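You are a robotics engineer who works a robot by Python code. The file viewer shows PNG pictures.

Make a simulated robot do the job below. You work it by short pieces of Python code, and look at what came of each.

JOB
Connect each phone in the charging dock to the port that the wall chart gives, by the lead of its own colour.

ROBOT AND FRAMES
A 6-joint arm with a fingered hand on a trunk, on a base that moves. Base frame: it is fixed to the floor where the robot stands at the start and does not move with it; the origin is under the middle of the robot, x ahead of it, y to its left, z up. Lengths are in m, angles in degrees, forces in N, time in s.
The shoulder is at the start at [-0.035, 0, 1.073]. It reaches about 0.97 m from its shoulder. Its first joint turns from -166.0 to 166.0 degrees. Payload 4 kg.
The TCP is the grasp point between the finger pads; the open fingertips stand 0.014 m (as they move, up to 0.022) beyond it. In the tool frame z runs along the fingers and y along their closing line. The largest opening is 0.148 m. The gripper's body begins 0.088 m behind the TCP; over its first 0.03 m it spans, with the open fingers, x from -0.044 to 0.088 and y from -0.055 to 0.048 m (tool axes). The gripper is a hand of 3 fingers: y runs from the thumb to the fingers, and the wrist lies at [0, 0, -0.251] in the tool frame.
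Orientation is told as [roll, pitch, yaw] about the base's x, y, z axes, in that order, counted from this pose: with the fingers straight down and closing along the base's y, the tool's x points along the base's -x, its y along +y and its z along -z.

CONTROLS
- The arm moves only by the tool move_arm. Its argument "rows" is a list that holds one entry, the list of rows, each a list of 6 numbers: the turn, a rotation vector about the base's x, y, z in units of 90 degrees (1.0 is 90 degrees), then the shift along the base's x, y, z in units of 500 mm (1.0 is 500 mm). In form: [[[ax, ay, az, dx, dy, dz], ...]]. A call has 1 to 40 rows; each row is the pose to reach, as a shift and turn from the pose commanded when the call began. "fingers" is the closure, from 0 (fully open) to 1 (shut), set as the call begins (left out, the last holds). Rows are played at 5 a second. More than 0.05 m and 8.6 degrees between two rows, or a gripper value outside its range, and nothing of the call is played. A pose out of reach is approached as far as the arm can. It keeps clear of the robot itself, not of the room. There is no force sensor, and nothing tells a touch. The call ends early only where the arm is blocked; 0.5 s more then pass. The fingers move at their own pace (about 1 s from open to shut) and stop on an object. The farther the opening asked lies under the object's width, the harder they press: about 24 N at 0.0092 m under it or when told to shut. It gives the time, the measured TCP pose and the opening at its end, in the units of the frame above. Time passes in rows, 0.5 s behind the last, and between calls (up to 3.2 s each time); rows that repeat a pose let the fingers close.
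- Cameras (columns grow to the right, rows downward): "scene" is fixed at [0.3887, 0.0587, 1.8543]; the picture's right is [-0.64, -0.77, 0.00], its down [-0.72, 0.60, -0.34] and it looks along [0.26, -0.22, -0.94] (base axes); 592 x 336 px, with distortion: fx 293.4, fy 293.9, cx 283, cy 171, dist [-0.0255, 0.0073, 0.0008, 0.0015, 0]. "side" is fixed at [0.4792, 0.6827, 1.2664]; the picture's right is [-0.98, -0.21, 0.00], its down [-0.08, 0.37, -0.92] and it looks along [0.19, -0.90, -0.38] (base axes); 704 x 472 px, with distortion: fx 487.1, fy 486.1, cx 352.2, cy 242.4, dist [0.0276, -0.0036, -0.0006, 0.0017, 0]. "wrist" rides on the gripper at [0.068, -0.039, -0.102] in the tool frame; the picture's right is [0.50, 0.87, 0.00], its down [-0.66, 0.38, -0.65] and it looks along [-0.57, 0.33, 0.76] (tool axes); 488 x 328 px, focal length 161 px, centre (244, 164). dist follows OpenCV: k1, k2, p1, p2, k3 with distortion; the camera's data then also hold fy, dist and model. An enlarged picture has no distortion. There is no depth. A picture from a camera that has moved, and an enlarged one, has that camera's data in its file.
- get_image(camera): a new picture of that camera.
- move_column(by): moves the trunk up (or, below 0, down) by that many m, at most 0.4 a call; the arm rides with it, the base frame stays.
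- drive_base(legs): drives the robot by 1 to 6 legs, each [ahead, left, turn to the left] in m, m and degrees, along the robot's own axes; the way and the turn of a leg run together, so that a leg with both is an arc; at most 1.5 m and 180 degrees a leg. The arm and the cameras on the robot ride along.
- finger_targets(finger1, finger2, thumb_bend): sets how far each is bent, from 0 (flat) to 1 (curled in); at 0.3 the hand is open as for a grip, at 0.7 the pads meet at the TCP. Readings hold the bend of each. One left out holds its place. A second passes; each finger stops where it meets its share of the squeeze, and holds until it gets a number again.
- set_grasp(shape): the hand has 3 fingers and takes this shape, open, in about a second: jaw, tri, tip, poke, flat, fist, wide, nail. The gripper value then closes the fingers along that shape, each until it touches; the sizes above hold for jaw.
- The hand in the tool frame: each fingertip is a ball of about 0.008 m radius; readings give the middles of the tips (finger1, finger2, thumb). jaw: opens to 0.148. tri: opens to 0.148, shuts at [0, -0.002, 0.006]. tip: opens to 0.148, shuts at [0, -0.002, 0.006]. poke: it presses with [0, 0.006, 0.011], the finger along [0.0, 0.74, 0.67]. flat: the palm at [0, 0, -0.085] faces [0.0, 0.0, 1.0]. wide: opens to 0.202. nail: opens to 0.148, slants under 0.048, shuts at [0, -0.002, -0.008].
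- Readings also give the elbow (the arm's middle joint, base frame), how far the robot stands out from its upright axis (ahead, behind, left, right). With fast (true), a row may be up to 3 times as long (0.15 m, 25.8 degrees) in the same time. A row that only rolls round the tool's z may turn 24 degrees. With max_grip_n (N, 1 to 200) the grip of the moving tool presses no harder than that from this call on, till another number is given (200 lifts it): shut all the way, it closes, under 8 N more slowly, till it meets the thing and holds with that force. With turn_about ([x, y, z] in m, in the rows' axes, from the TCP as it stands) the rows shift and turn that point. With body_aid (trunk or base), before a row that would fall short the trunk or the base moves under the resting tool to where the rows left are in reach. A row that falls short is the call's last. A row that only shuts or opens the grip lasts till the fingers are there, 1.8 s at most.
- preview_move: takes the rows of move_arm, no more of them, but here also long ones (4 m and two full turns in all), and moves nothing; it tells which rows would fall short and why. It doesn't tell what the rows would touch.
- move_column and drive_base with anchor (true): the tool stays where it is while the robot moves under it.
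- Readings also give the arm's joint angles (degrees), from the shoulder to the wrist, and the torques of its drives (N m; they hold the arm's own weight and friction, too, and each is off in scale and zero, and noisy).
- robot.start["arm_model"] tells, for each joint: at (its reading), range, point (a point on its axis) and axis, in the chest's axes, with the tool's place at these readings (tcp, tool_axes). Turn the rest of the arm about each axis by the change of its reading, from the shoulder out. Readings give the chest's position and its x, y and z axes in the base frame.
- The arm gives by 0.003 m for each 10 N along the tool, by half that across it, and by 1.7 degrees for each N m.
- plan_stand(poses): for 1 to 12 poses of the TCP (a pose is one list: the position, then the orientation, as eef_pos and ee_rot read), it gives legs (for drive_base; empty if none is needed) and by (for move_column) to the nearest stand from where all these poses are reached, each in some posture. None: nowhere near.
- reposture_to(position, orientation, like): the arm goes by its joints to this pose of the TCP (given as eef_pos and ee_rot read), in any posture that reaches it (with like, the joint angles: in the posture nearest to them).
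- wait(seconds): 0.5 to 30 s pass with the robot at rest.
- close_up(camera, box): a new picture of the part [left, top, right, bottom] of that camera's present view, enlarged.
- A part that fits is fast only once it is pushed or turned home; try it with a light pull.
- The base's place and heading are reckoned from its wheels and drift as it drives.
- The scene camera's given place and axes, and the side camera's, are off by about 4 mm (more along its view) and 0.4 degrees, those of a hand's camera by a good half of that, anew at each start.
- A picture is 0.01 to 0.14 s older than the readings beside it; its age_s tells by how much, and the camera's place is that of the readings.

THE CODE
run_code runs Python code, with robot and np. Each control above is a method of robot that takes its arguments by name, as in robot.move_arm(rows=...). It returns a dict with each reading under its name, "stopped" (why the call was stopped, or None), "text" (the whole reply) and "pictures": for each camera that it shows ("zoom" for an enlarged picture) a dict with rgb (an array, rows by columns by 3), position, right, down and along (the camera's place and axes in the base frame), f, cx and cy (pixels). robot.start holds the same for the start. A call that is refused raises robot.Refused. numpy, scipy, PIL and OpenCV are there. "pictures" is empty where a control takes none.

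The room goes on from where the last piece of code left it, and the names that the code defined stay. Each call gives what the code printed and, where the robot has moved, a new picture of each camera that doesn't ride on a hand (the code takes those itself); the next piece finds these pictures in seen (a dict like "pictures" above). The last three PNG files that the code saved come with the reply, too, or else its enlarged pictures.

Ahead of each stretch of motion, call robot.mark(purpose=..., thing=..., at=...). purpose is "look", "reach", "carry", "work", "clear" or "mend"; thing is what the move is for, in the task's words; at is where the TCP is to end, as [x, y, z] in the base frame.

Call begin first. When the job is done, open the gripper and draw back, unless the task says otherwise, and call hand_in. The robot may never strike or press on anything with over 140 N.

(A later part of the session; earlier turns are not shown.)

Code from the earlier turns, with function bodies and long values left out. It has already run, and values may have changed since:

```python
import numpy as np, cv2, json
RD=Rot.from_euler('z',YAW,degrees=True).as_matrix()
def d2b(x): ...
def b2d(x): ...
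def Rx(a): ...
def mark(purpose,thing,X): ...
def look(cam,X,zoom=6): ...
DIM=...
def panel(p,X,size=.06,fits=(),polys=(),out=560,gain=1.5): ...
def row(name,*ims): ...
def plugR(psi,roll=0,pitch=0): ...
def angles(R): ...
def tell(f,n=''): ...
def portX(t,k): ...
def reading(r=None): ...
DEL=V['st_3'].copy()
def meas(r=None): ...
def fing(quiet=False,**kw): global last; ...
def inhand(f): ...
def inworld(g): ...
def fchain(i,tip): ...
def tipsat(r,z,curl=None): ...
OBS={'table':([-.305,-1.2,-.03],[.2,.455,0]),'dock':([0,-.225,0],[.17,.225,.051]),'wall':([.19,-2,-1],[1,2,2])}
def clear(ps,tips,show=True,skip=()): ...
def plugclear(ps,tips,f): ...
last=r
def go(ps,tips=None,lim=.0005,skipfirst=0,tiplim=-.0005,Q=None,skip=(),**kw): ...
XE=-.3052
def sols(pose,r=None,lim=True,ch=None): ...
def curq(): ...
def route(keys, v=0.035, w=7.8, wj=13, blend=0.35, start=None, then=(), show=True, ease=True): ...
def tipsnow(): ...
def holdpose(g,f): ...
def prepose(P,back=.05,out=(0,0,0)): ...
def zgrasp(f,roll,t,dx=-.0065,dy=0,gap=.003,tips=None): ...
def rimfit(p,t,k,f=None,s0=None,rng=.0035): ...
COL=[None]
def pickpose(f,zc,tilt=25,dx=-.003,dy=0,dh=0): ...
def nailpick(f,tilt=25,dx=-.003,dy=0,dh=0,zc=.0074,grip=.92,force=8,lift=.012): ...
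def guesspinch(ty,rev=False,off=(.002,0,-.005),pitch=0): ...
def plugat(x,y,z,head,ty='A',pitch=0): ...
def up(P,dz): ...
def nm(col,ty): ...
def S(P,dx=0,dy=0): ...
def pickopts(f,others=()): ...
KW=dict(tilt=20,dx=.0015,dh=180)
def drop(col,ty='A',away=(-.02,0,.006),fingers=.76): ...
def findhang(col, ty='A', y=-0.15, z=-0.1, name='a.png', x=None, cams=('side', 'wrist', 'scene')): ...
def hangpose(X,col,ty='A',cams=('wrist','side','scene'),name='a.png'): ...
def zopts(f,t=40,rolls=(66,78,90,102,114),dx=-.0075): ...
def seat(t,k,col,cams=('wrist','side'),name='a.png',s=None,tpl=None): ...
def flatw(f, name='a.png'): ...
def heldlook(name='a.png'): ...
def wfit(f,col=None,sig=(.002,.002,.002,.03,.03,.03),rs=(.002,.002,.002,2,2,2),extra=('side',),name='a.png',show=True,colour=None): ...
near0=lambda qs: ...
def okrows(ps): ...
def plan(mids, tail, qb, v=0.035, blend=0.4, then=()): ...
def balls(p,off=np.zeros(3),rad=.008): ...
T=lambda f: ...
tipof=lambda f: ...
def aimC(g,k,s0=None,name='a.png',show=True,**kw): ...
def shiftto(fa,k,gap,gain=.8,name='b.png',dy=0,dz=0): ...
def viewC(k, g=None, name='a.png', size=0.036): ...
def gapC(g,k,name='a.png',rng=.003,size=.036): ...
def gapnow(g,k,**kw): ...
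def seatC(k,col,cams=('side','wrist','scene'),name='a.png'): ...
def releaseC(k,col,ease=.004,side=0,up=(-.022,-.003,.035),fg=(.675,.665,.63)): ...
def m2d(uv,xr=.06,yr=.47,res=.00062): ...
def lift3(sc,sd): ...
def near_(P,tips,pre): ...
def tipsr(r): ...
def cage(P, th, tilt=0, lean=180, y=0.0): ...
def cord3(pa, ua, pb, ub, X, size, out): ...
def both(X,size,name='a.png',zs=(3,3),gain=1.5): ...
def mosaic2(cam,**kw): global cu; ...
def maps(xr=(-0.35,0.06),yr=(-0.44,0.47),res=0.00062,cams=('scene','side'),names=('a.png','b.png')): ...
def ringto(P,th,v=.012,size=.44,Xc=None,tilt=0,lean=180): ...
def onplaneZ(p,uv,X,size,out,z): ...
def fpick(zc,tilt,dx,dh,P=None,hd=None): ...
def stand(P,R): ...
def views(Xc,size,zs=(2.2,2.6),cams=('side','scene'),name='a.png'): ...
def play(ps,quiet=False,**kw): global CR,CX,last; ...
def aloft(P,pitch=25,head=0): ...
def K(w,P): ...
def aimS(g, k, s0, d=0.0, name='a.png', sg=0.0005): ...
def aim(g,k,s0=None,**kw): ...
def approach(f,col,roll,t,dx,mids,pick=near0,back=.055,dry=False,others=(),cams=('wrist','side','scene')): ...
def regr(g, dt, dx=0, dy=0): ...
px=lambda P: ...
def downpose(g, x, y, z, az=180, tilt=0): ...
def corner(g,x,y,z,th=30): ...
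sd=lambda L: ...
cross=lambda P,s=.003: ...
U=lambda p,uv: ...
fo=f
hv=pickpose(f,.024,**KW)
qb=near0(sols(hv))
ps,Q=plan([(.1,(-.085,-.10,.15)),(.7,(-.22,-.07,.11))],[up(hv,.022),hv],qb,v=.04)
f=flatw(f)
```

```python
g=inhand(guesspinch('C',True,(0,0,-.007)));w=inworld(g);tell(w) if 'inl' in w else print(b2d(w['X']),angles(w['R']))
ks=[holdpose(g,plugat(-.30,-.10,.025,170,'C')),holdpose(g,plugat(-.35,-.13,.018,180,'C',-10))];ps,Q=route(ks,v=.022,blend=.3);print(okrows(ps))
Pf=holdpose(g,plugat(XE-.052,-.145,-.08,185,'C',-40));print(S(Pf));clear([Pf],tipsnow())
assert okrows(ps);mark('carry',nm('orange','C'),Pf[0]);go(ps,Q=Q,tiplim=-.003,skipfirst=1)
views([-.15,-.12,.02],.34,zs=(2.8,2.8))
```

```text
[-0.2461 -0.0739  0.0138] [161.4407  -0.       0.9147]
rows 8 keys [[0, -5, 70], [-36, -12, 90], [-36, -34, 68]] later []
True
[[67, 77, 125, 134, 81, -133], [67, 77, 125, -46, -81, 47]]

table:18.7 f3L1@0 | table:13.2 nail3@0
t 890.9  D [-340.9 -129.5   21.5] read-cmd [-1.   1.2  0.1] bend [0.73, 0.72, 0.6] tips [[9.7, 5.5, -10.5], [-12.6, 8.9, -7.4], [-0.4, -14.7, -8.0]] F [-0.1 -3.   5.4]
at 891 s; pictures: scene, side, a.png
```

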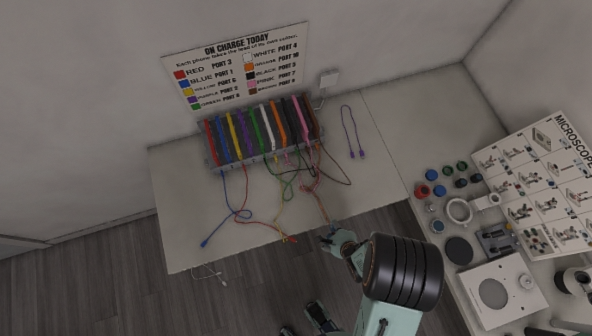

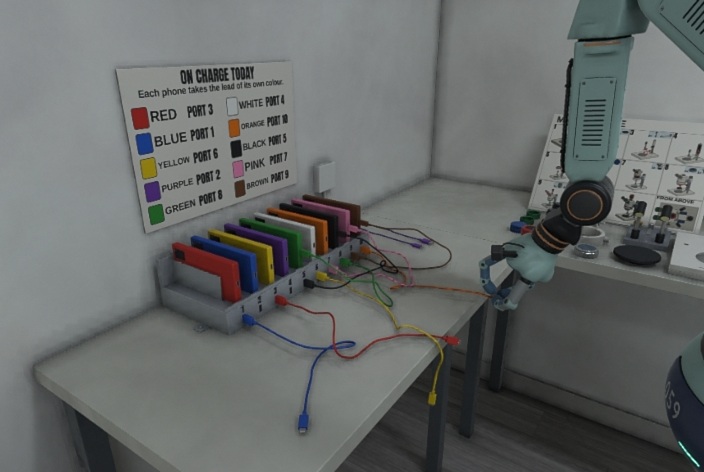

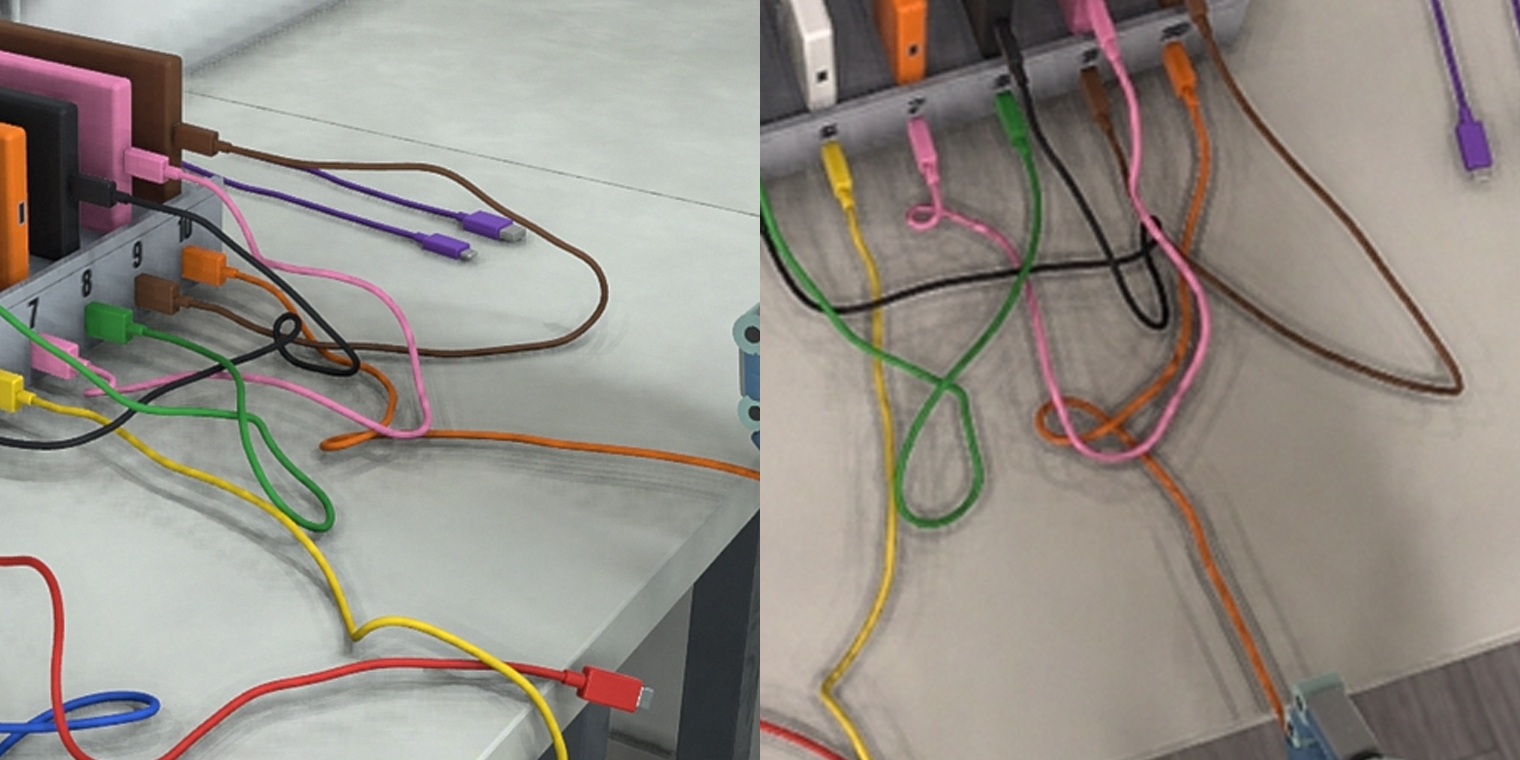

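```python
tq0=last['joint torques']
ks=[holdpose(g,plugat(-.362,-.14,-.03,182,'C',-25)),holdpose(g,plugat(XE-.048,-.15,-.085,183,'C',-40))];ps,Q=route(ks,v=.018,blend=.3);assert okrows(ps)
go(ps,Q=Q);views([-.22,-.13,-.0],.36,zs=(2.8,2.8))
```

```text
rows 8 keys [[-36, -34, 68], [-37, -62, 53], [-43, -81, 48]] later []
table:29.7 f1L1@3
t 893.0  D [-347.1 -149.2  -77.4] read-cmd [-1.4 -0.5  0.9] bend [0.73, 0.72, 0.6] tips [[9.7, 5.5, -10.5], [-12.3, 7.4, -8.9], [0.0, -14.9, -7.9]] F [ 8.3 -0.8 -7.1]
at 893 s; pictures: scene, side, a.png
```

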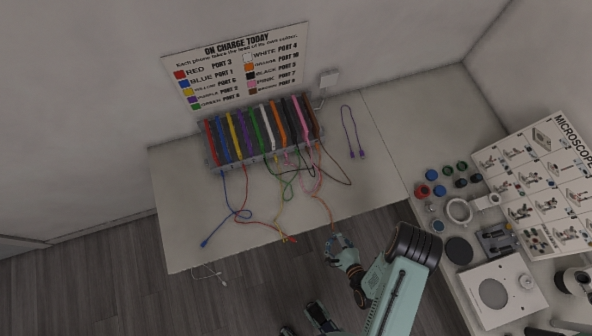

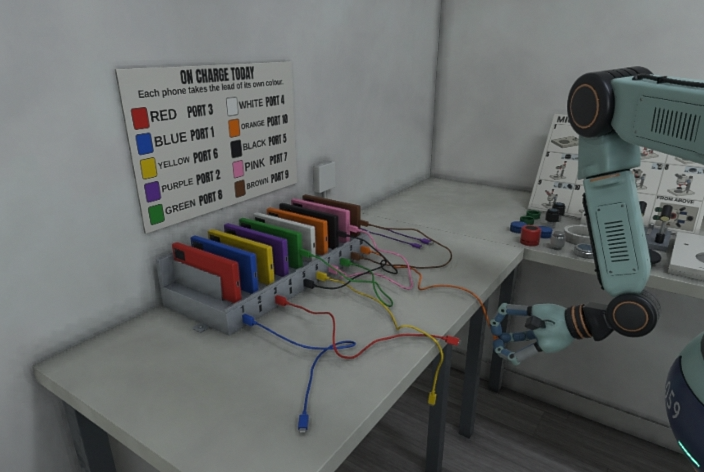

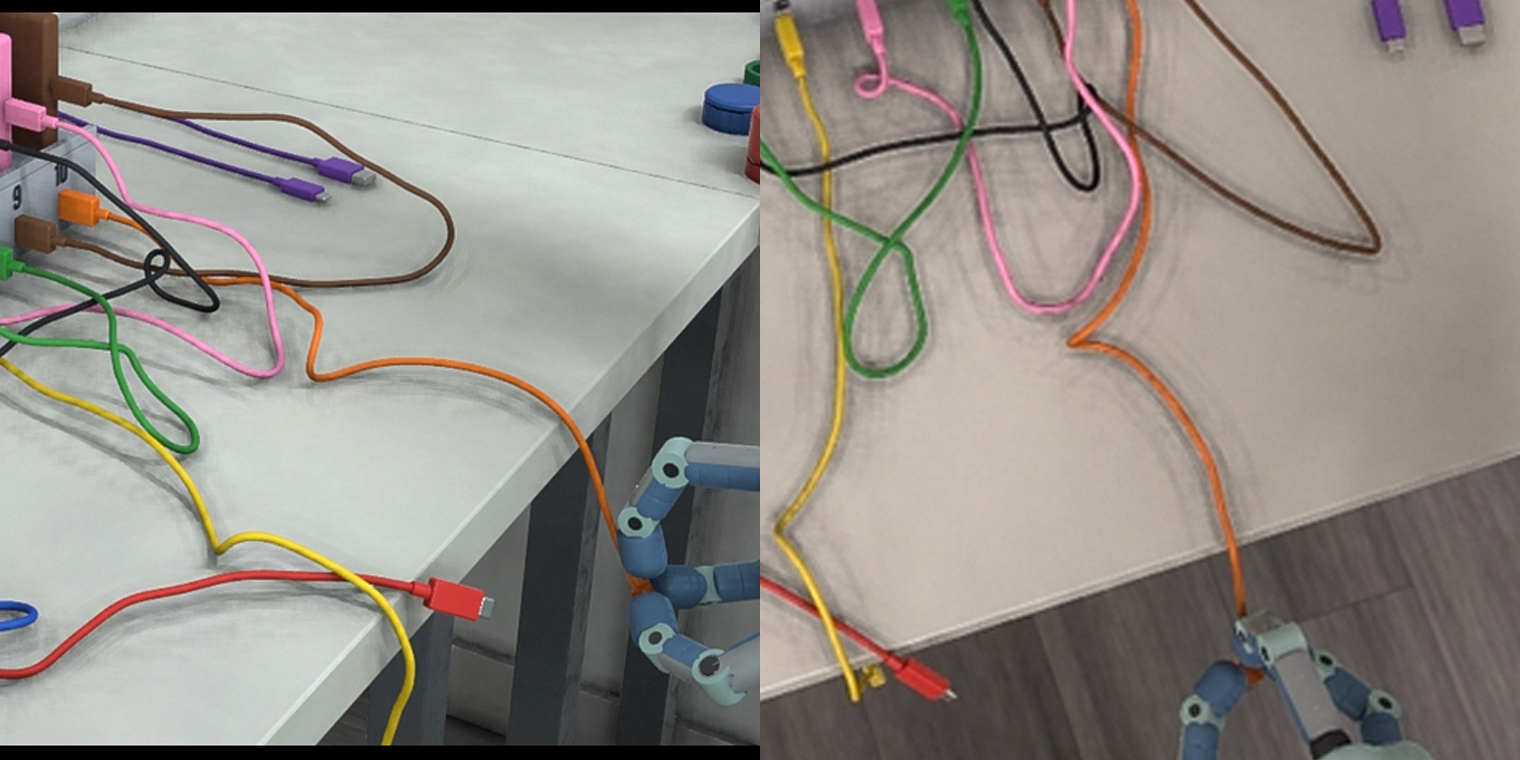

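```python
drop('orange','C')
```

```text
at 895 s; pictures: scene, side
```

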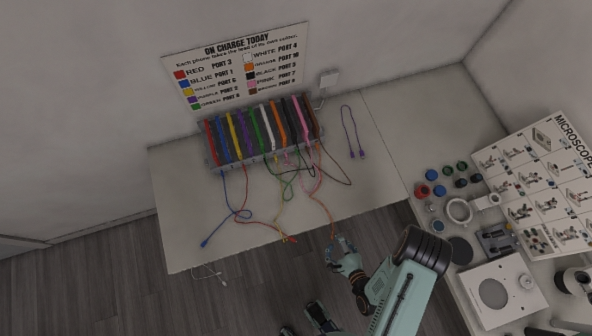

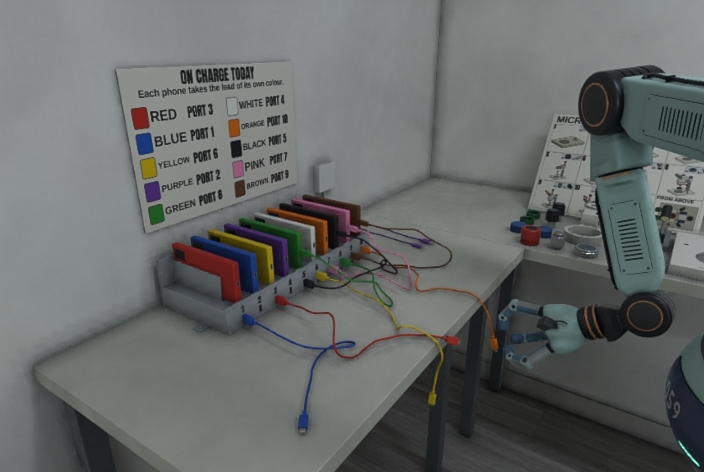

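```python
Xh=findhang('orange','C',-.145,-.09,name='b.png');f=hangpose(Xh,'orange','C');zopts(f,34,(66,78,90,102,114),dx=-.0067)
```

```text
at [-347. -143.  -88.] score 0.0119 3
 pos mm [-347.1 -142.6  -87.1] head,pitch,roll [-179.8  -74.3  -78.5] sd [0.73 0.97 0.25 0.7  0.29 0.42] inl 0.80/164
[[-1.2, 0.5, -0.8], [-0.2, 0.1, -0.1]] axes [[-0.27, -0.0, -0.96], [0.94, -0.2, -0.26]]
1 66 (19.5, 'f2L0', 'table') [[30, 66, 131, -154, 61, 94], [30, 66, 131, 26, -61, -86]] wrist [-0.47 -0.01  0.1 ]
1 78 (24.6, 'f2L1', 'table') [[38, 66, 133, 7, -65, -90]] wrist [-0.49 -0.04  0.11]
1 90 (28.9, 'f2L1', 'table') [[47, 65, 134, -11, -64, -95]] wrist [-0.5  -0.09  0.11]
1 102 (32.5, 'f2L1', 'table') [[56, 65, 131, 151, 60, 82], [56, 65, 131, -29, -60, -98]] wrist [-0.51 -0.13  0.12]
1 114 (36.2, 'f2L1', 'table') [[62, 65, 127, 132, 54, 84], [62, 65, 127, -48, -54, -96]] wrist [-0.51 -0.17  0.11]
at 895 s; pictures: b.png, a.png
```

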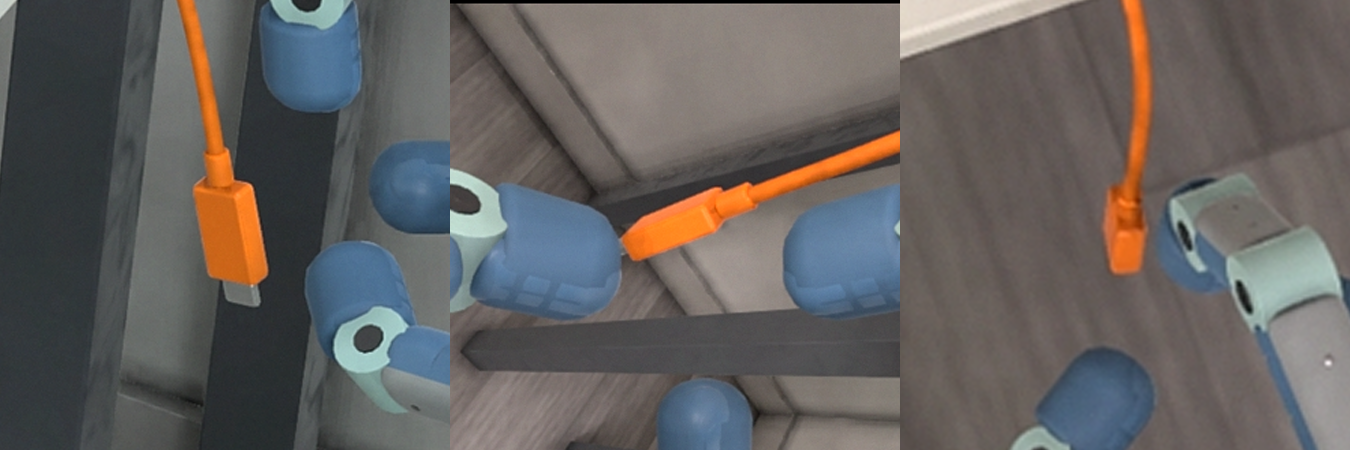

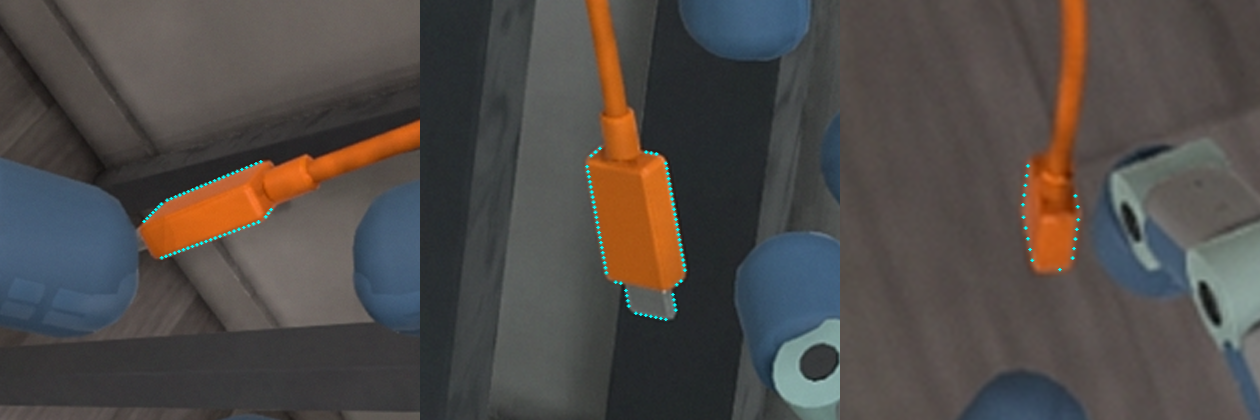

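```python
fo=dict(f,R=f['R']@Rx(180))
fk7=dict(X=portX('A',7)-RD[:,0]*.012,R=plugR(0,90),ty='A',d=DIM['A'])
TZ2=[np.array([.0085,.0055,.0063]),np.array([-.0095,.006,.0063]),np.array([0,-.017,.0065])]
sv={k:OBS.pop(k) for k in ('plA7','coA7')}
for t,dx in ((38,-.0095),(35,-.0095),(35,-.011)):
    G=zgrasp(fk7,90,t,dx=dx,dy=.001,gap=.0025,tips=TZ2);print(t,dx,S(G),end=' ');clear([G],TZ2);clear([prepose(G,.035)],TZ2);print(plugclear([G],TZ2,fk7))
    print([(np.array([b2d(G[0]+G[1]@j) for j in fchain(i,TZ2[i])])[1:]*1e3).round().astype(int).tolist() for i in range(3)])
OBS.update(sv);print(curq().round());maps()
```

```text
38 -0.0095 [[33, 57, 85, 115, 11, -31], [33, 57, 85, -65, -11, 149]] table:4.6 f2L1@0 | table:4.3 nail2@0 | dock:0.9 f1L1@0 | dock:1.4 f1L2@0 | ph8:11.4 f1L1@0 | ph8:11.9 f1L2@0 | plA6:5.8 f3L1@0 | plA6:6.3 f3L2@0 | coA6:7.8 f3L1@0 | coA6:8.3 f3L2@0 | plA8:13.4 f1L1@0 | plA8:12.3 f1L2@0 | coA8:6.3 f2L1@0 | coA8:7.4 f2L2@0 | plC8:7.2 f1L0@0 | plC8:28.9 f1L2@0 | coC8:1.5 f1L0@0
dock:28.3 f1L1@0 | dock:27.1 f1L2@0 | plA8:26.3 nail1@0 | coA8:19.5 f2L1@0 | coA8:19.7 f2L2@0 | plC8:13.2 f1L1@0 | plC8:13.7 f1L2@0 | coC8:4.4 f1L1@0 | coC8:8.9 f1L2@0
(np.float64(-0.0037), 'f3L2', 0)
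[[[-28, -89, 73], [-11, -86, 44], [-14, -78, 25]], [[-72, -88, 39], [-48, -85, 15], [-29, -78, 13]], [[-49, -32, 57], [-29, -39, 31], [-21, -55, 20]]]
35 -0.0095 [[33, 57, 83, 87, 9, -3]] table:6.0 f2L1@0 | table:4.3 nail2@0 | dock:-0.3 f1L1@0 | dock:0.2 f1L2@0 | ph8:10.5 f1L1@0 | ph8:11.0 f1L2@0 | plA6:5.7 f3L1@0 | plA6:6.2 f3L2@0 | coA6:8.0 f3L1@0 | coA6:8.5 f3L2@0 | plA8:12.9 f1L1@0 | plA8:12.1 f1L2@0 | coA8:6.4 f2L1@0 | coA8:7.4 f2L2@0 | plC8:5.5 f1L0@0 | plC8:29.4 f1L2@0 | coC8:1.5 f1L0@0
dock:26.3 f1L1@0 | dock:25.2 f1L2@0 | ph8:27.9 f1L1@0 | ph8:28.4 f1L2@0 | plA8:26.2 nail1@0 | coA8:20.8 f2L1@0 | coA8:21.1 f2L2@0 | plC8:11.3 f1L1@0 | plC8:11.8 f1L2@0 | coC8:4.4 f1L1@0 | coC8:8.6 f1L2@0
(np.float64(-0.0037), 'f3L2', 0)
[[[-26, -89, 73], [-10, -86, 43], [-14, -78, 24]], [[-71, -88, 41], [-49, -85, 16], [-29, -78, 14]], [[-47, -32, 59], [-28, -39, 31], [-21, -55, 20]]]
35 -0.011 [[33, 57, 83, 89, 9, -4]] table:6.0 f2L1@0 | table:4.3 nail2@0 | dock:1.2 f1L1@0 | dock:1.7 f1L2@0 | ph8:11.6 f1L1@0 | ph8:12.1 f1L2@0 | plA6:6.3 f3L1@0 | plA6:6.8 f3L2@0 | coA6:8.0 f3L1@0 | coA6:8.5 f3L2@0 | plA8:12.9 f1L1@0 | plA8:12.1 f1L2@0 | coA8:6.4 f2L1@0 | coA8:7.4 f2L2@0 | plC8:6.3 f1L0@0 | plC8:29.4 f1L2@0 | coC8:1.5 f1L0@0
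dock:27.5 f1L1@0 | dock:26.6 f1L2@0 | ph8:29.4 f1L1@0 | ph8:29.9 f1L2@0 | plA8:26.8 nail1@0 | coA8:21.4 f2L1@0 | coA8:21.4 f2L2@0 | plC8:12.2 f1L1@0 | plC8:12.7 f1L2@0 | coC8:4.4 f1L1@0 | coC8:8.6 f1L2@0
(np.float64(-0.0037), 'f3L2', 0)
[[[-27, -89, 73], [-11, -86, 43], [-16, -78, 24]], [[-73, -88, 41], [-50, -85, 16], [-30, -78, 14]], [[-49, -32, 59], [-30, -39, 31], [-22, -55, 20]]]
[ 69.  78. 127. -46. -82.  45.]
at 895 s; pictures: a.png, b.png
```

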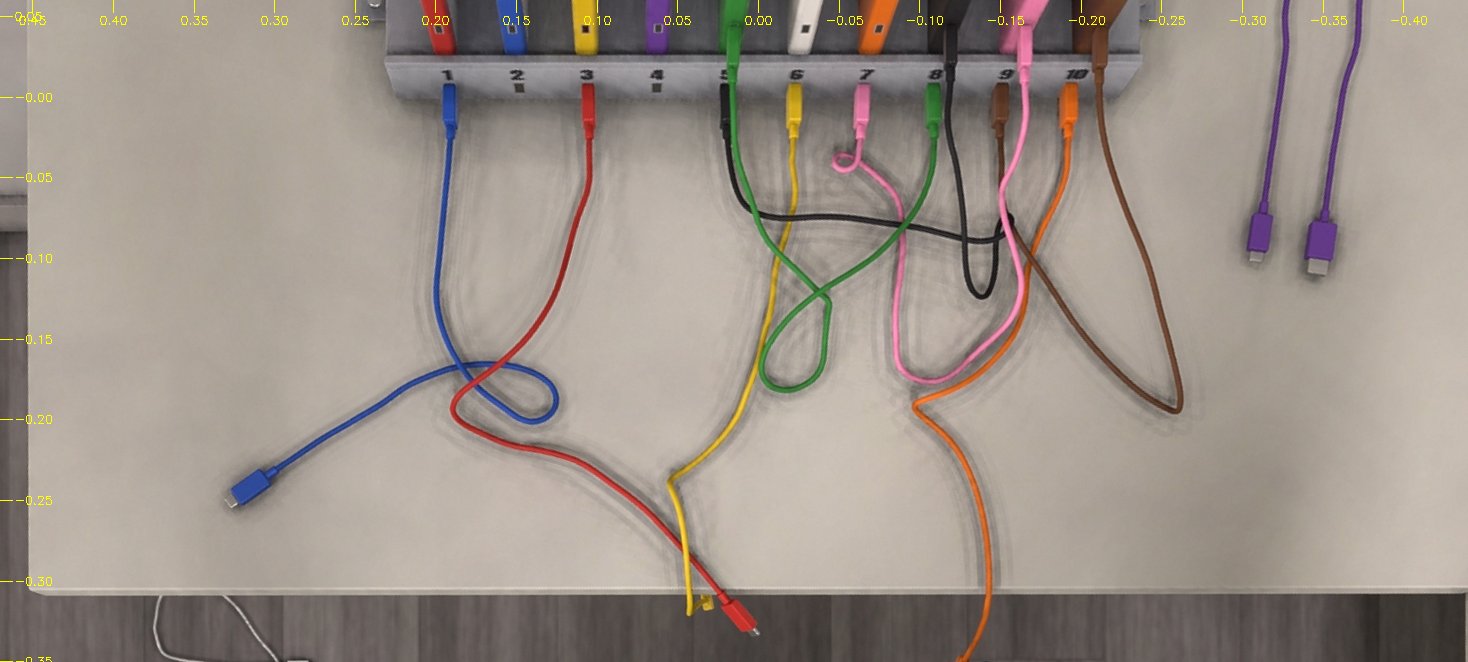

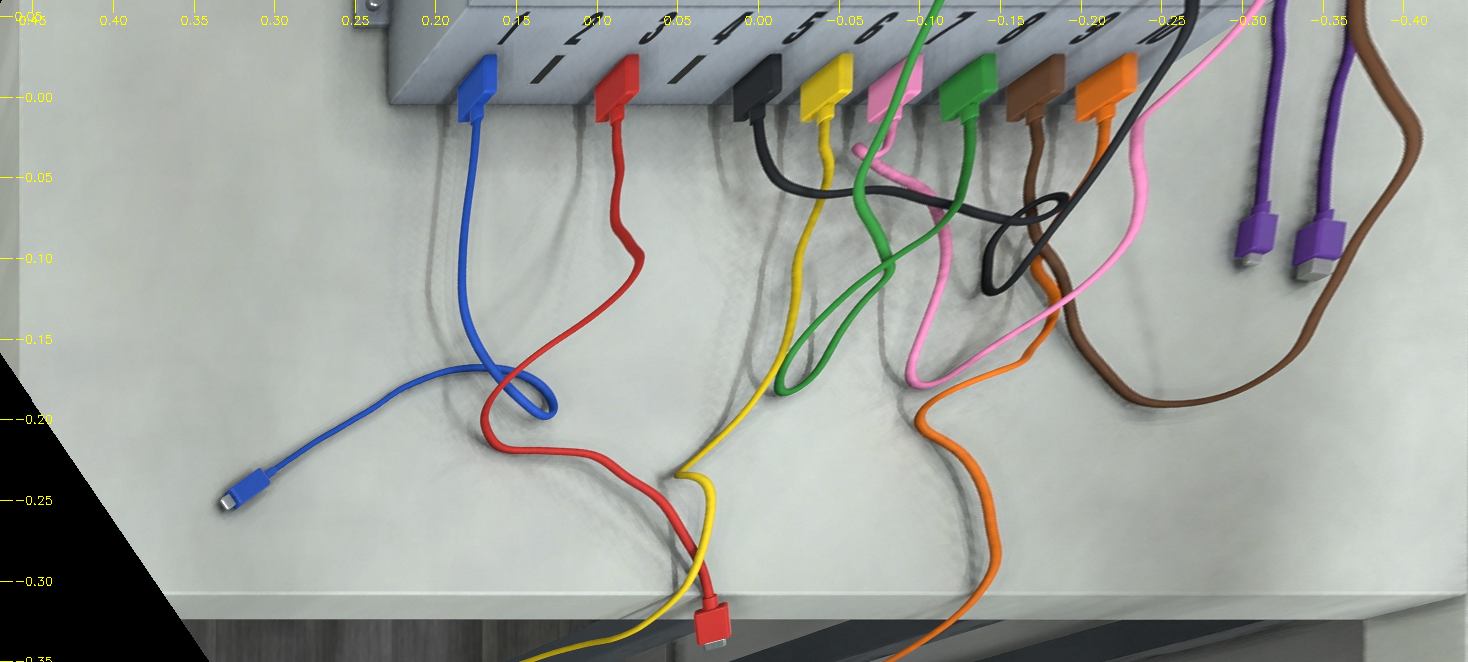

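```python
sv={k:OBS.pop(k) for k in ('plA7','coA7')}
for r in (84,96):
    G=zgrasp(fk7,r,36,dx=-.010,dy=.001,gap=.0025,tips=TZ2);print(r,S(G),end=' ');clear([G],TZ2);print(plugclear([G],TZ2,fk7))
OBS.update(sv)
```

```text
84 [[35, 58, 82, 90, 16, -4]] table:3.3 f2L1@0 | table:3.5 nail2@0 | dock:0.6 f1L1@0 | dock:1.1 f1L2@0 | ph8:10.1 f1L1@0 | ph8:10.6 f1L2@0 | plA6:8.1 f3L1@0 | plA6:8.6 f3L2@0 | coA6:10.5 f3L1@0 | coA6:11.0 f3L2@0 | plA8:9.6 f1L1@0 | plA8:9.4 f1L2@0 | coA8:5.8 f2L1@0 | coA8:7.9 f2L2@0 | plC8:4.1 f1L0@0 | coC8:-6.4 f1L0@0
(np.float64(-0.0038), 'f3L2', 0)
96 [[31, 57, 85, 129, 4, -46], [31, 57, 85, -51, -4, 134]] table:7.9 f2L1@0 | table:5.2 nail2@0 | dock:0.6 f1L1@0 | dock:1.1 f1L2@0 | ph7:11.9 f1L1@0 | ph7:12.4 f1L2@0 | plA6:4.2 f3L1@0 | plA6:4.7 f3L2@0 | coA6:5.6 f3L1@0 | coA6:6.1 f3L2@0 | plA8:16.6 f1L1@0 | plA8:14.5 f1L2@0 | coA8:6.7 f2L1@0 | coA8:7.2 f2L2@0 | plC8:10.5 f1L0@0 | plC8:28.4 f1L2@0 | coC8:8.3 f1L0@0
(np.float64(-0.0036), 'f3L2', 0)
at 895 s; pictures: none, as the robot has not moved
```

```python
TZ2=[np.array([.0098,.0063,.0063]),np.array([-.0098,.0063,.0063]),np.array([0,-.0183,.0065])]
G=zgrasp(fk7,95,40,dx=-.010,dy=.001,gap=.0003,tips=TZ2);Pp=(G[0]+RD@np.array([-.014,0,.024]),G[1]);print(S(G),S(Pp),plugclear([G],TZ2,fk7))
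qb=near0(sols(Pp))
ps,Q=plan([(.1,(-.385,-.14,-.04)),(.55,(-.34,-.11,.09)),(.95,(-.13,-.065,.12))],[(G[0]+RD@np.array([-.035,.002,.06]),G[1]),Pp],qb,v=.04);print(plugclear(ps,TZ2,fo),plugclear(ps[:3],tipsnow(),fo));clear(ps,TZ2)
```

```text
[[31, 57, 88, 152, 11, -71], [31, 57, 88, -28, -11, 109]] [[32, 52, 92, 152, 11, -71], [32, 52, 92, -28, -11, 109]] (np.float64(-0.0003), 'f1L2', 0)
rows 16 variant -1 7.8 from [-46. -82.  45.] to [-28. -11. 109.] twist (33, 52) q3 139.0
(np.float64(0.0041), 'nail1', 0) (np.float64(0.0156), 'nail1', 0)
table:29.1 f2L1@15 | table:28.3 nail2@15 | dock:22.2 f1L1@15 | dock:19.8 f1L2@15 | ph7:23.9 f1L1@15 | ph7:24.4 f1L2@15 | plA6:24.8 f3L1@15 | plA6:23.5 f3L2@15 | coA6:21.9 f3L1@15 | coA6:22.2 f3L2@15 | plA8:24.2 nail2@15 | coA8:16.4 f2L1@15 | coA8:16.9 f2L2@15 | plC8:14.1 f1L1@15 | plC8:14.6 f1L2@15 | coC8:11.2 f1L1@15 | coC8:12.2 f1L2@14 | plA7:10.7 nail3@15 | coA7:15.8 f2L1@15 | coA7:8.4 nail2@15
at 895 s; pictures: scene, side
```

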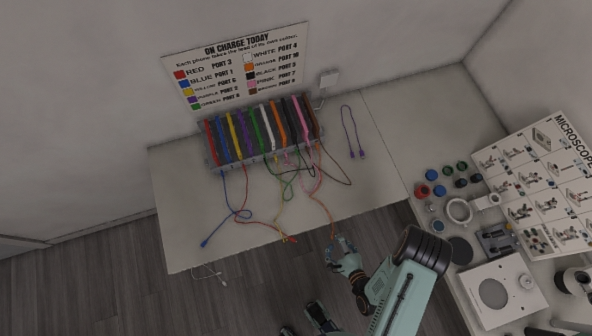

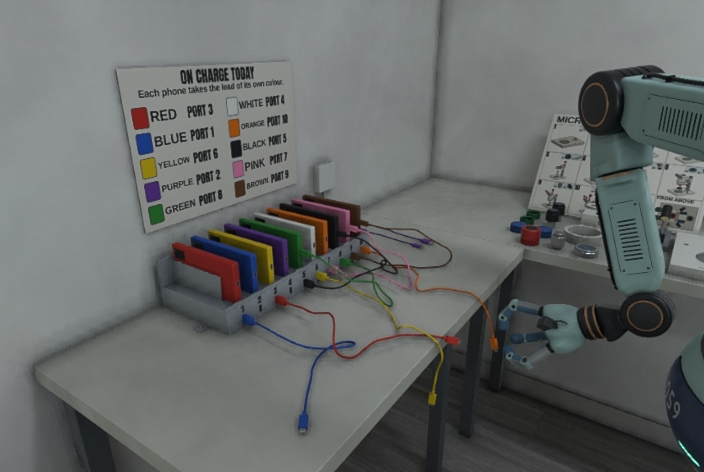

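```python
mark('reach',nm('pink','A'),G[0]);go(ps[:4],Q=Q[:4],quiet=True);fing(finger1=.68,finger2=.68,thumb_bend=.648,quiet=True);assert okrows(ps[4:]);go(ps[4:],Q=Q[4:])
fs=seat('A',7,'pink',cams=('wrist','side'),name='b.png')
p=look('wrist',portX('A',7),4.6);print(rimfit(p,'A',8,dict(fk7,X=fk7['X']+RD@np.array([-.05,0,0])),np.zeros(3)))
COL[0]='pink';f7=wfit(fs,'pink',sig=(.0015,.0015,.0015,.02,.02,.02))
```

```text
dock:27.2 f1L1@11 | dock:26.8 f1L2@11 | ph7:28.1 f1L1@11 | ph7:28.6 f1L2@11 | coA6:27.4 f3L1@11 | coA6:27.9 f3L2@11 | coC5:29.2 f3L0@11 | coA8:20.5 f2L1@11 | coA8:21.0 f2L2@11 | plC8:16.2 f1L1@11 | plC8:17.8 f1L2@11 | coC8:9.9 f1L1@11 | coC8:13.8 f1L2@10 | plA7:16.4 nail2@11 | coA7:17.9 f2L1@11 | coA7:14.5 nail2@11
t 900.5  D [-40.1 -68.6  48.4] read-cmd [-0.5  2.6 -1.5] bend [0.68, 0.68, 0.64] tips [[9.6, 6.1, 6.2], [-10.3, 5.7, 6.6], [0.6, -19.3, 5.7]] F [  5.7   1.4 -12.1]
seat A 7 depth 9.1 of 9.0 [-2.3 -0.5] [-2.2  0.2 91. ] inl 0.86/81 [[0.0, 0.3, -0.4]]
(None, 0, np.int64(0))
 pos mm [-11.5 -64.5  17.6] head,pitch,roll [-2.3 -0.2 90.8] sd [0.3  0.92 0.29 0.49 0.35 0.82] inl 0.58/88
  moved [-0.1  0.2 -0.1]
balls f1,f2,th in plug [[-16.9, 32.8, 10.3], [-31.8, 19.7, 11.8], [-25.3, 25.0, -14.1]] wrist dir [-0.65  0.76 -0.04]
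at 901 s; pictures: scene, side, b.png, a.png
```

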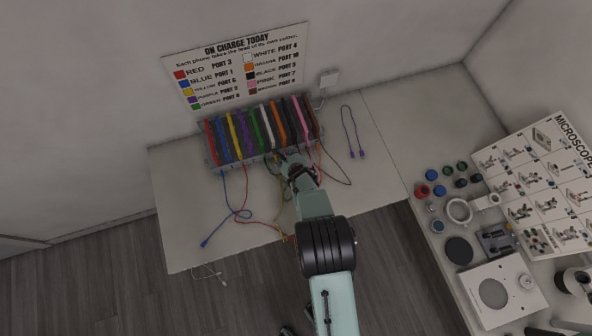

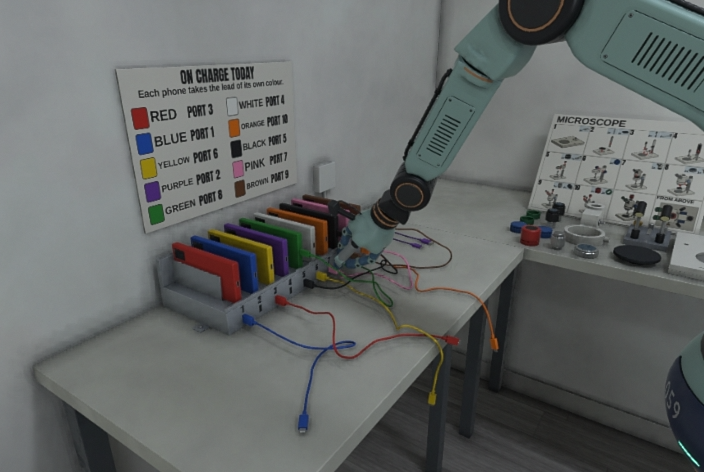

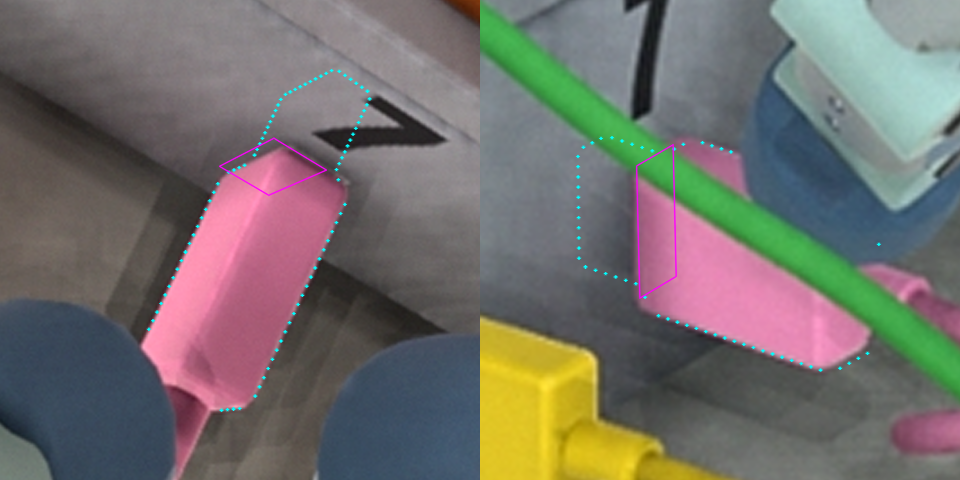

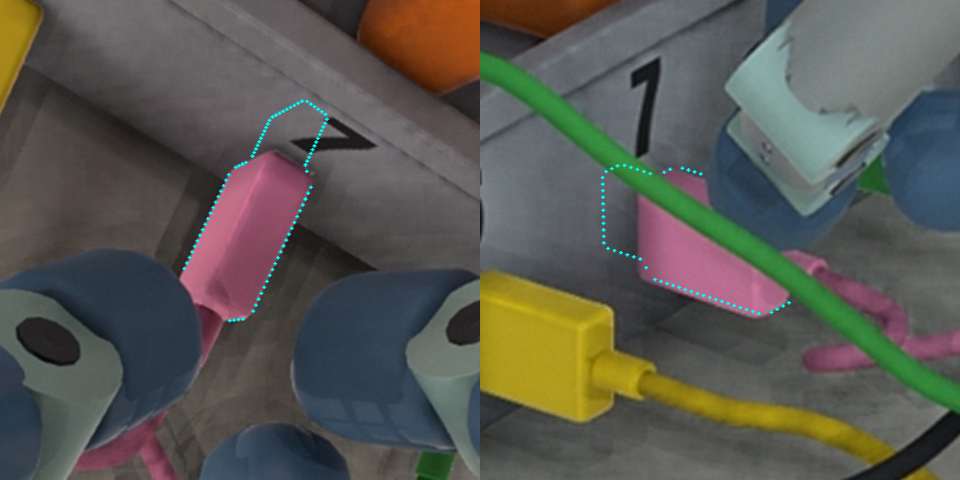

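```python
tn=tipsnow();G=zgrasp(f7,94,40,dx=-.010,dy=.001,gap=.0003,tips=tn);G=(G[0],meas()[1]);ps,Q=route([(G[0]+RD@np.array([-.004,0,.010]),G[1]),G],v=.008,blend=.15,show=False);assert okrows(ps)
go(ps,Q=Q,skip=('plA7','coA7'),lim=-.003,tiplim=-.003);f7=wfit(f7,'pink',sig=(.0015,.0015,.0015,.02,.02,.02))
```

```text
table:4.5 f2L1@5 | table:3.1 nail2@5 | dock:1.2 f1L1@5 | dock:1.7 f1L2@5 | ph7:11.6 f1L1@5 | ph7:12.1 f1L2@5 | plA6:2.2 f3L1@5 | plA6:2.7 f3L2@5 | coA6:2.0 f3L1@5 | coA6:2.5 f3L2@5 | plA8:17.7 f1L1@5 | plA8:15.7 f1L2@5 | coA8:7.1 f2L1@5 | coA8:7.6 f2L2@5 | plC8:12.4 f1L0@5 | plC8:14.9 f1L2@0 | coC8:8.7 f1L0@3 | coC8:14.7 f1L2@0
t 902.0  D [-25.4 -69.8  24. ] read-cmd [-1.   1.3  0.1] bend [0.68, 0.68, 0.64] tips [[9.6, 6.1, 6.2], [-10.3, 5.7, 6.6], [0.6, -19.3, 5.7]] F [  7.1   1.3 -13.5]
 pos mm [ -9.7 -63.2  19. ] head,pitch,roll [-2.  -0.3 88.6] sd [0.24 0.79 0.25 0.55 0.39 0.97] inl 0.44/87
  moved [ 1.7  1.4 -1.4]
balls f1,f2,th in plug [[-4.0, 6.5, 12.9], [-18.9, -6.7, 13.8], [-12.1, -0.3, -11.9]] wrist dir [-0.65  0.76 -0.02]
at 902 s; pictures: scene, side, a.png
```

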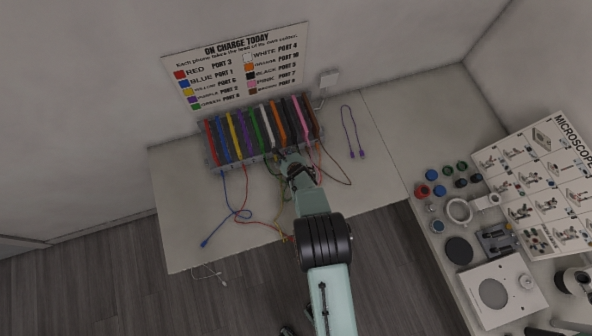

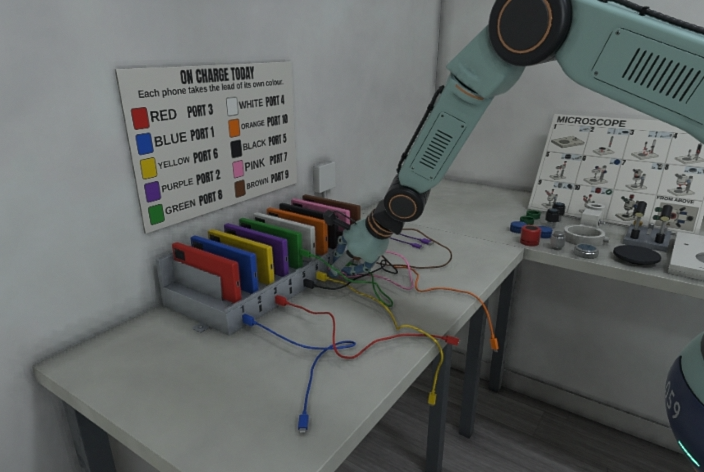

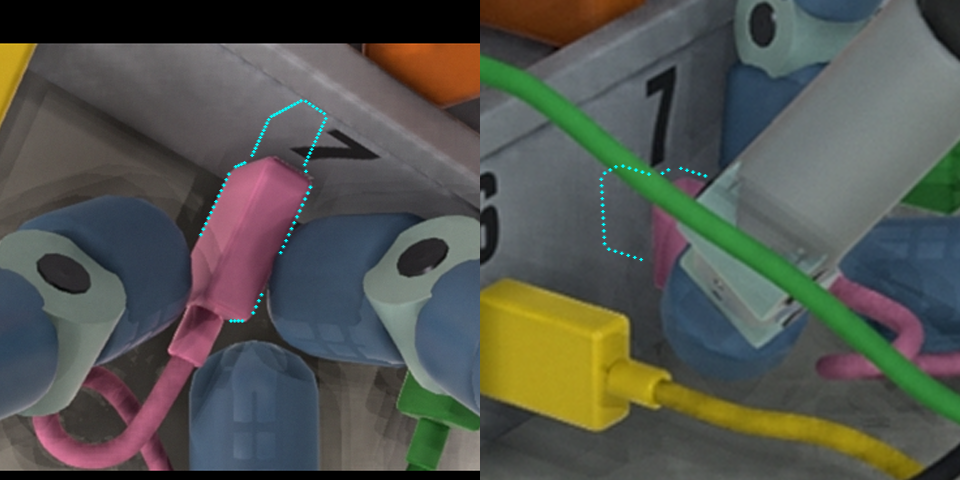

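```python
X0,R0c=meas();mark('work',nm('pink','A'),X0+RD@np.array([.004,.002,0]));play([(X0+RD@np.array([.0025,.0028,0]),R0c)],quiet=True);tq0=last['joint torques'];fing(finger1=.70,finger2=.70,thumb_bend=.70)
Xv=portX('A',7)-RD[:,0]*.008;a=panel(look('wrist',Xv,4.6),Xv,.04,out=560,gain=1.9)
X0,R0c=meas();play([(X0+RD@np.array([.0025,-.0003,0]),R0c),(X0+RD@np.array([.005,-.001,0]),R0c)])
row('a.png',a,panel(look('wrist',Xv,4.6),Xv,.04,out=560,gain=1.9),panel(look('side',Xv,6),Xv,.07,out=560,gain=1.7))
```

```text
t 904.0  D [-22.9 -67.   24. ] read-cmd [-2.5  1.1  0.5] bend [0.67, 0.69, 0.7] tips [[8.6, 7.0, 8.0], [-7.3, 6.1, 6.1], [-0.5, -11.7, 8.8]] F [-3.   1.2  2.2]
t 904.9  D [-17.9 -68.   24. ] read-cmd [-5.6  2.7  0.6] bend [0.69, 0.68, 0.69] tips [[6.3, 6.7, 7.7], [-8.9, 6.1, 7.4], [0.0, -11.4, 8.2]] F [-12.    3.4   3.7]
at 905 s; pictures: scene, side, a.png
```

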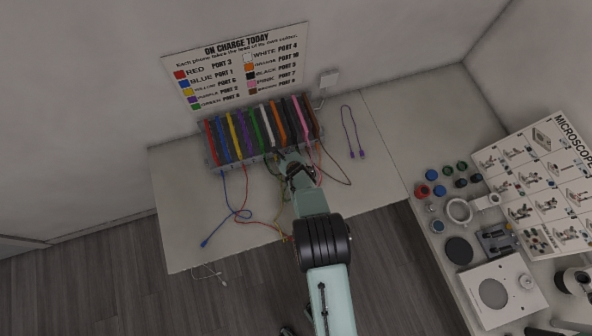

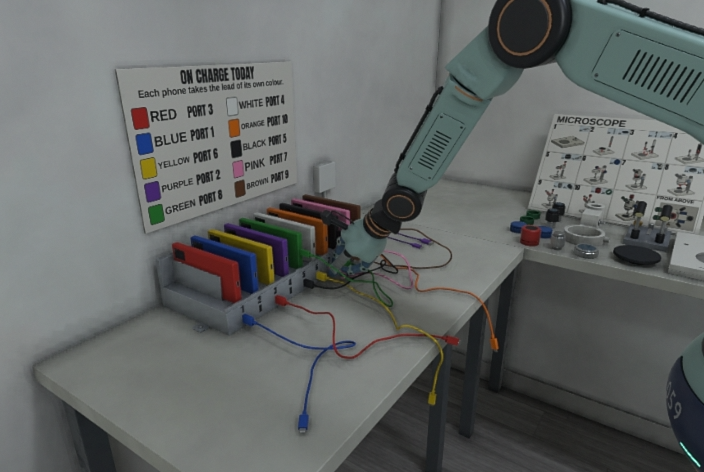

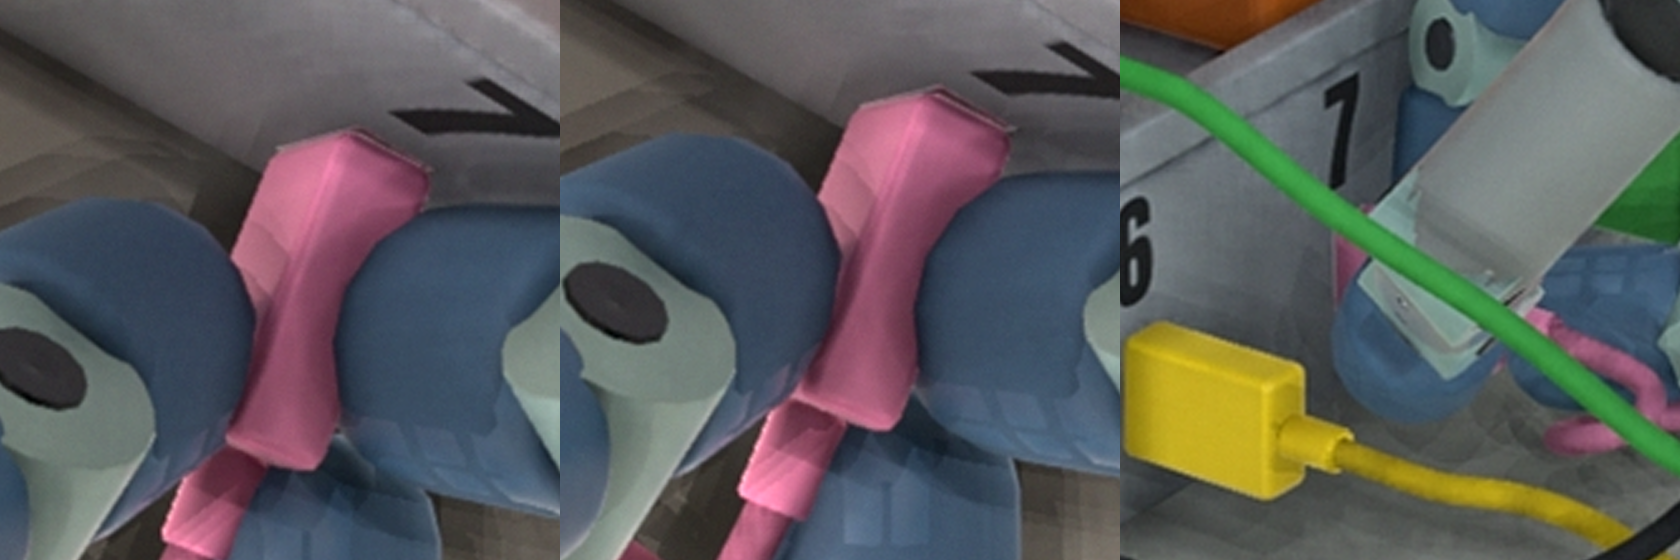

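```python
a=panel(look('wrist',Xv,4.6),Xv,.04,out=560,gain=1.9)
X0,R0c=meas();play([(X0+RD@np.array([.0008,.0012,-.0003]),R0c),(X0+RD@np.array([.0018,.002,-.0006]),R0c)])
row('a.png',a,panel(look('wrist',Xv,4.6),Xv,.04,out=560,gain=1.9),panel(look('side',Xv,6),Xv,.07,out=560,gain=1.7))
```

```text
t 905.5  D [-16.1 -66.   23.4] read-cmd [-7.3  1.   0.9] bend [0.68, 0.68, 0.7] tips [[8.2, 7.1, 7.0], [-8.2, 6.9, 6.6], [0.2, -10.8, 7.1]] F [-15.8   1.7   5.1]
at 906 s; pictures: scene, side, a.png
```

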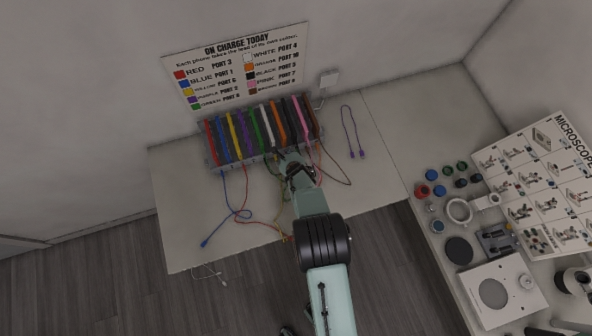

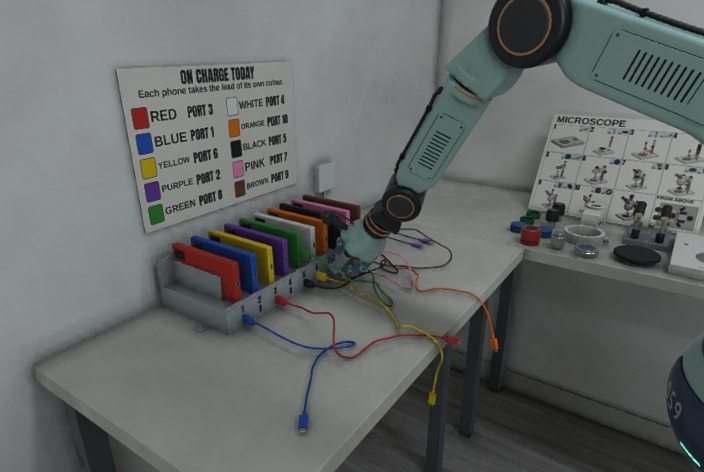

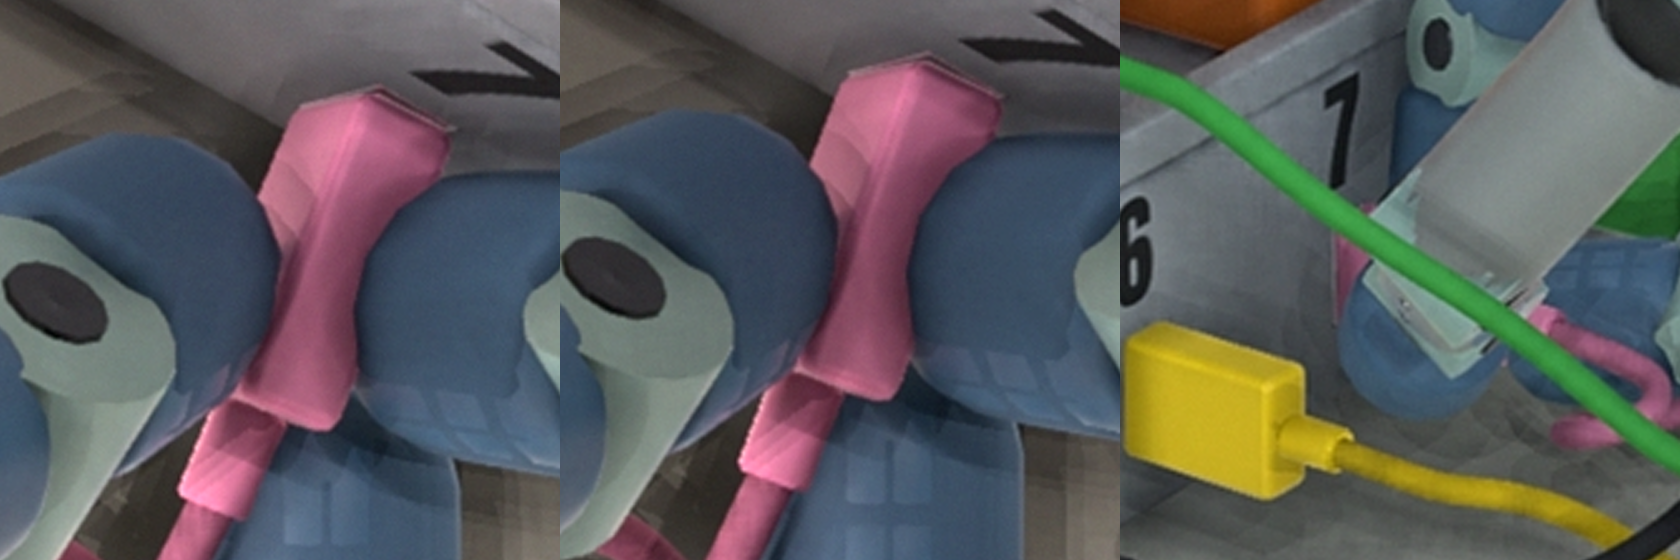

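```python
Xk=d2b([-.008,-.08,.04]);row('a.png',panel(look('wrist',Xk,2.5),Xk,.07,out=600,gain=1.7),panel(look('side',Xk,6),Xk,.07,out=600,gain=1.7),panel(look('scene',Xk,6),Xk,.08,out=600,gain=1.7))
X,R=reading(last);X=X+DEL[:3];tn=tipsnow();print([(np.array([b2d(X+meas()[1]@j) for j in fchain(i,tn[i])])[1:]*1e3).round().astype(int).tolist() for i in range(3)])
```

```text
[[[-28, -77, 74], [-9, -77, 45], [-13, -72, 25]], [[-71, -80, 39], [-46, -80, 15], [-25, -73, 15]], [[-50, -31, 53], [-27, -37, 27], [-19, -55, 18]]]
at 906 s; pictures: a.png
```

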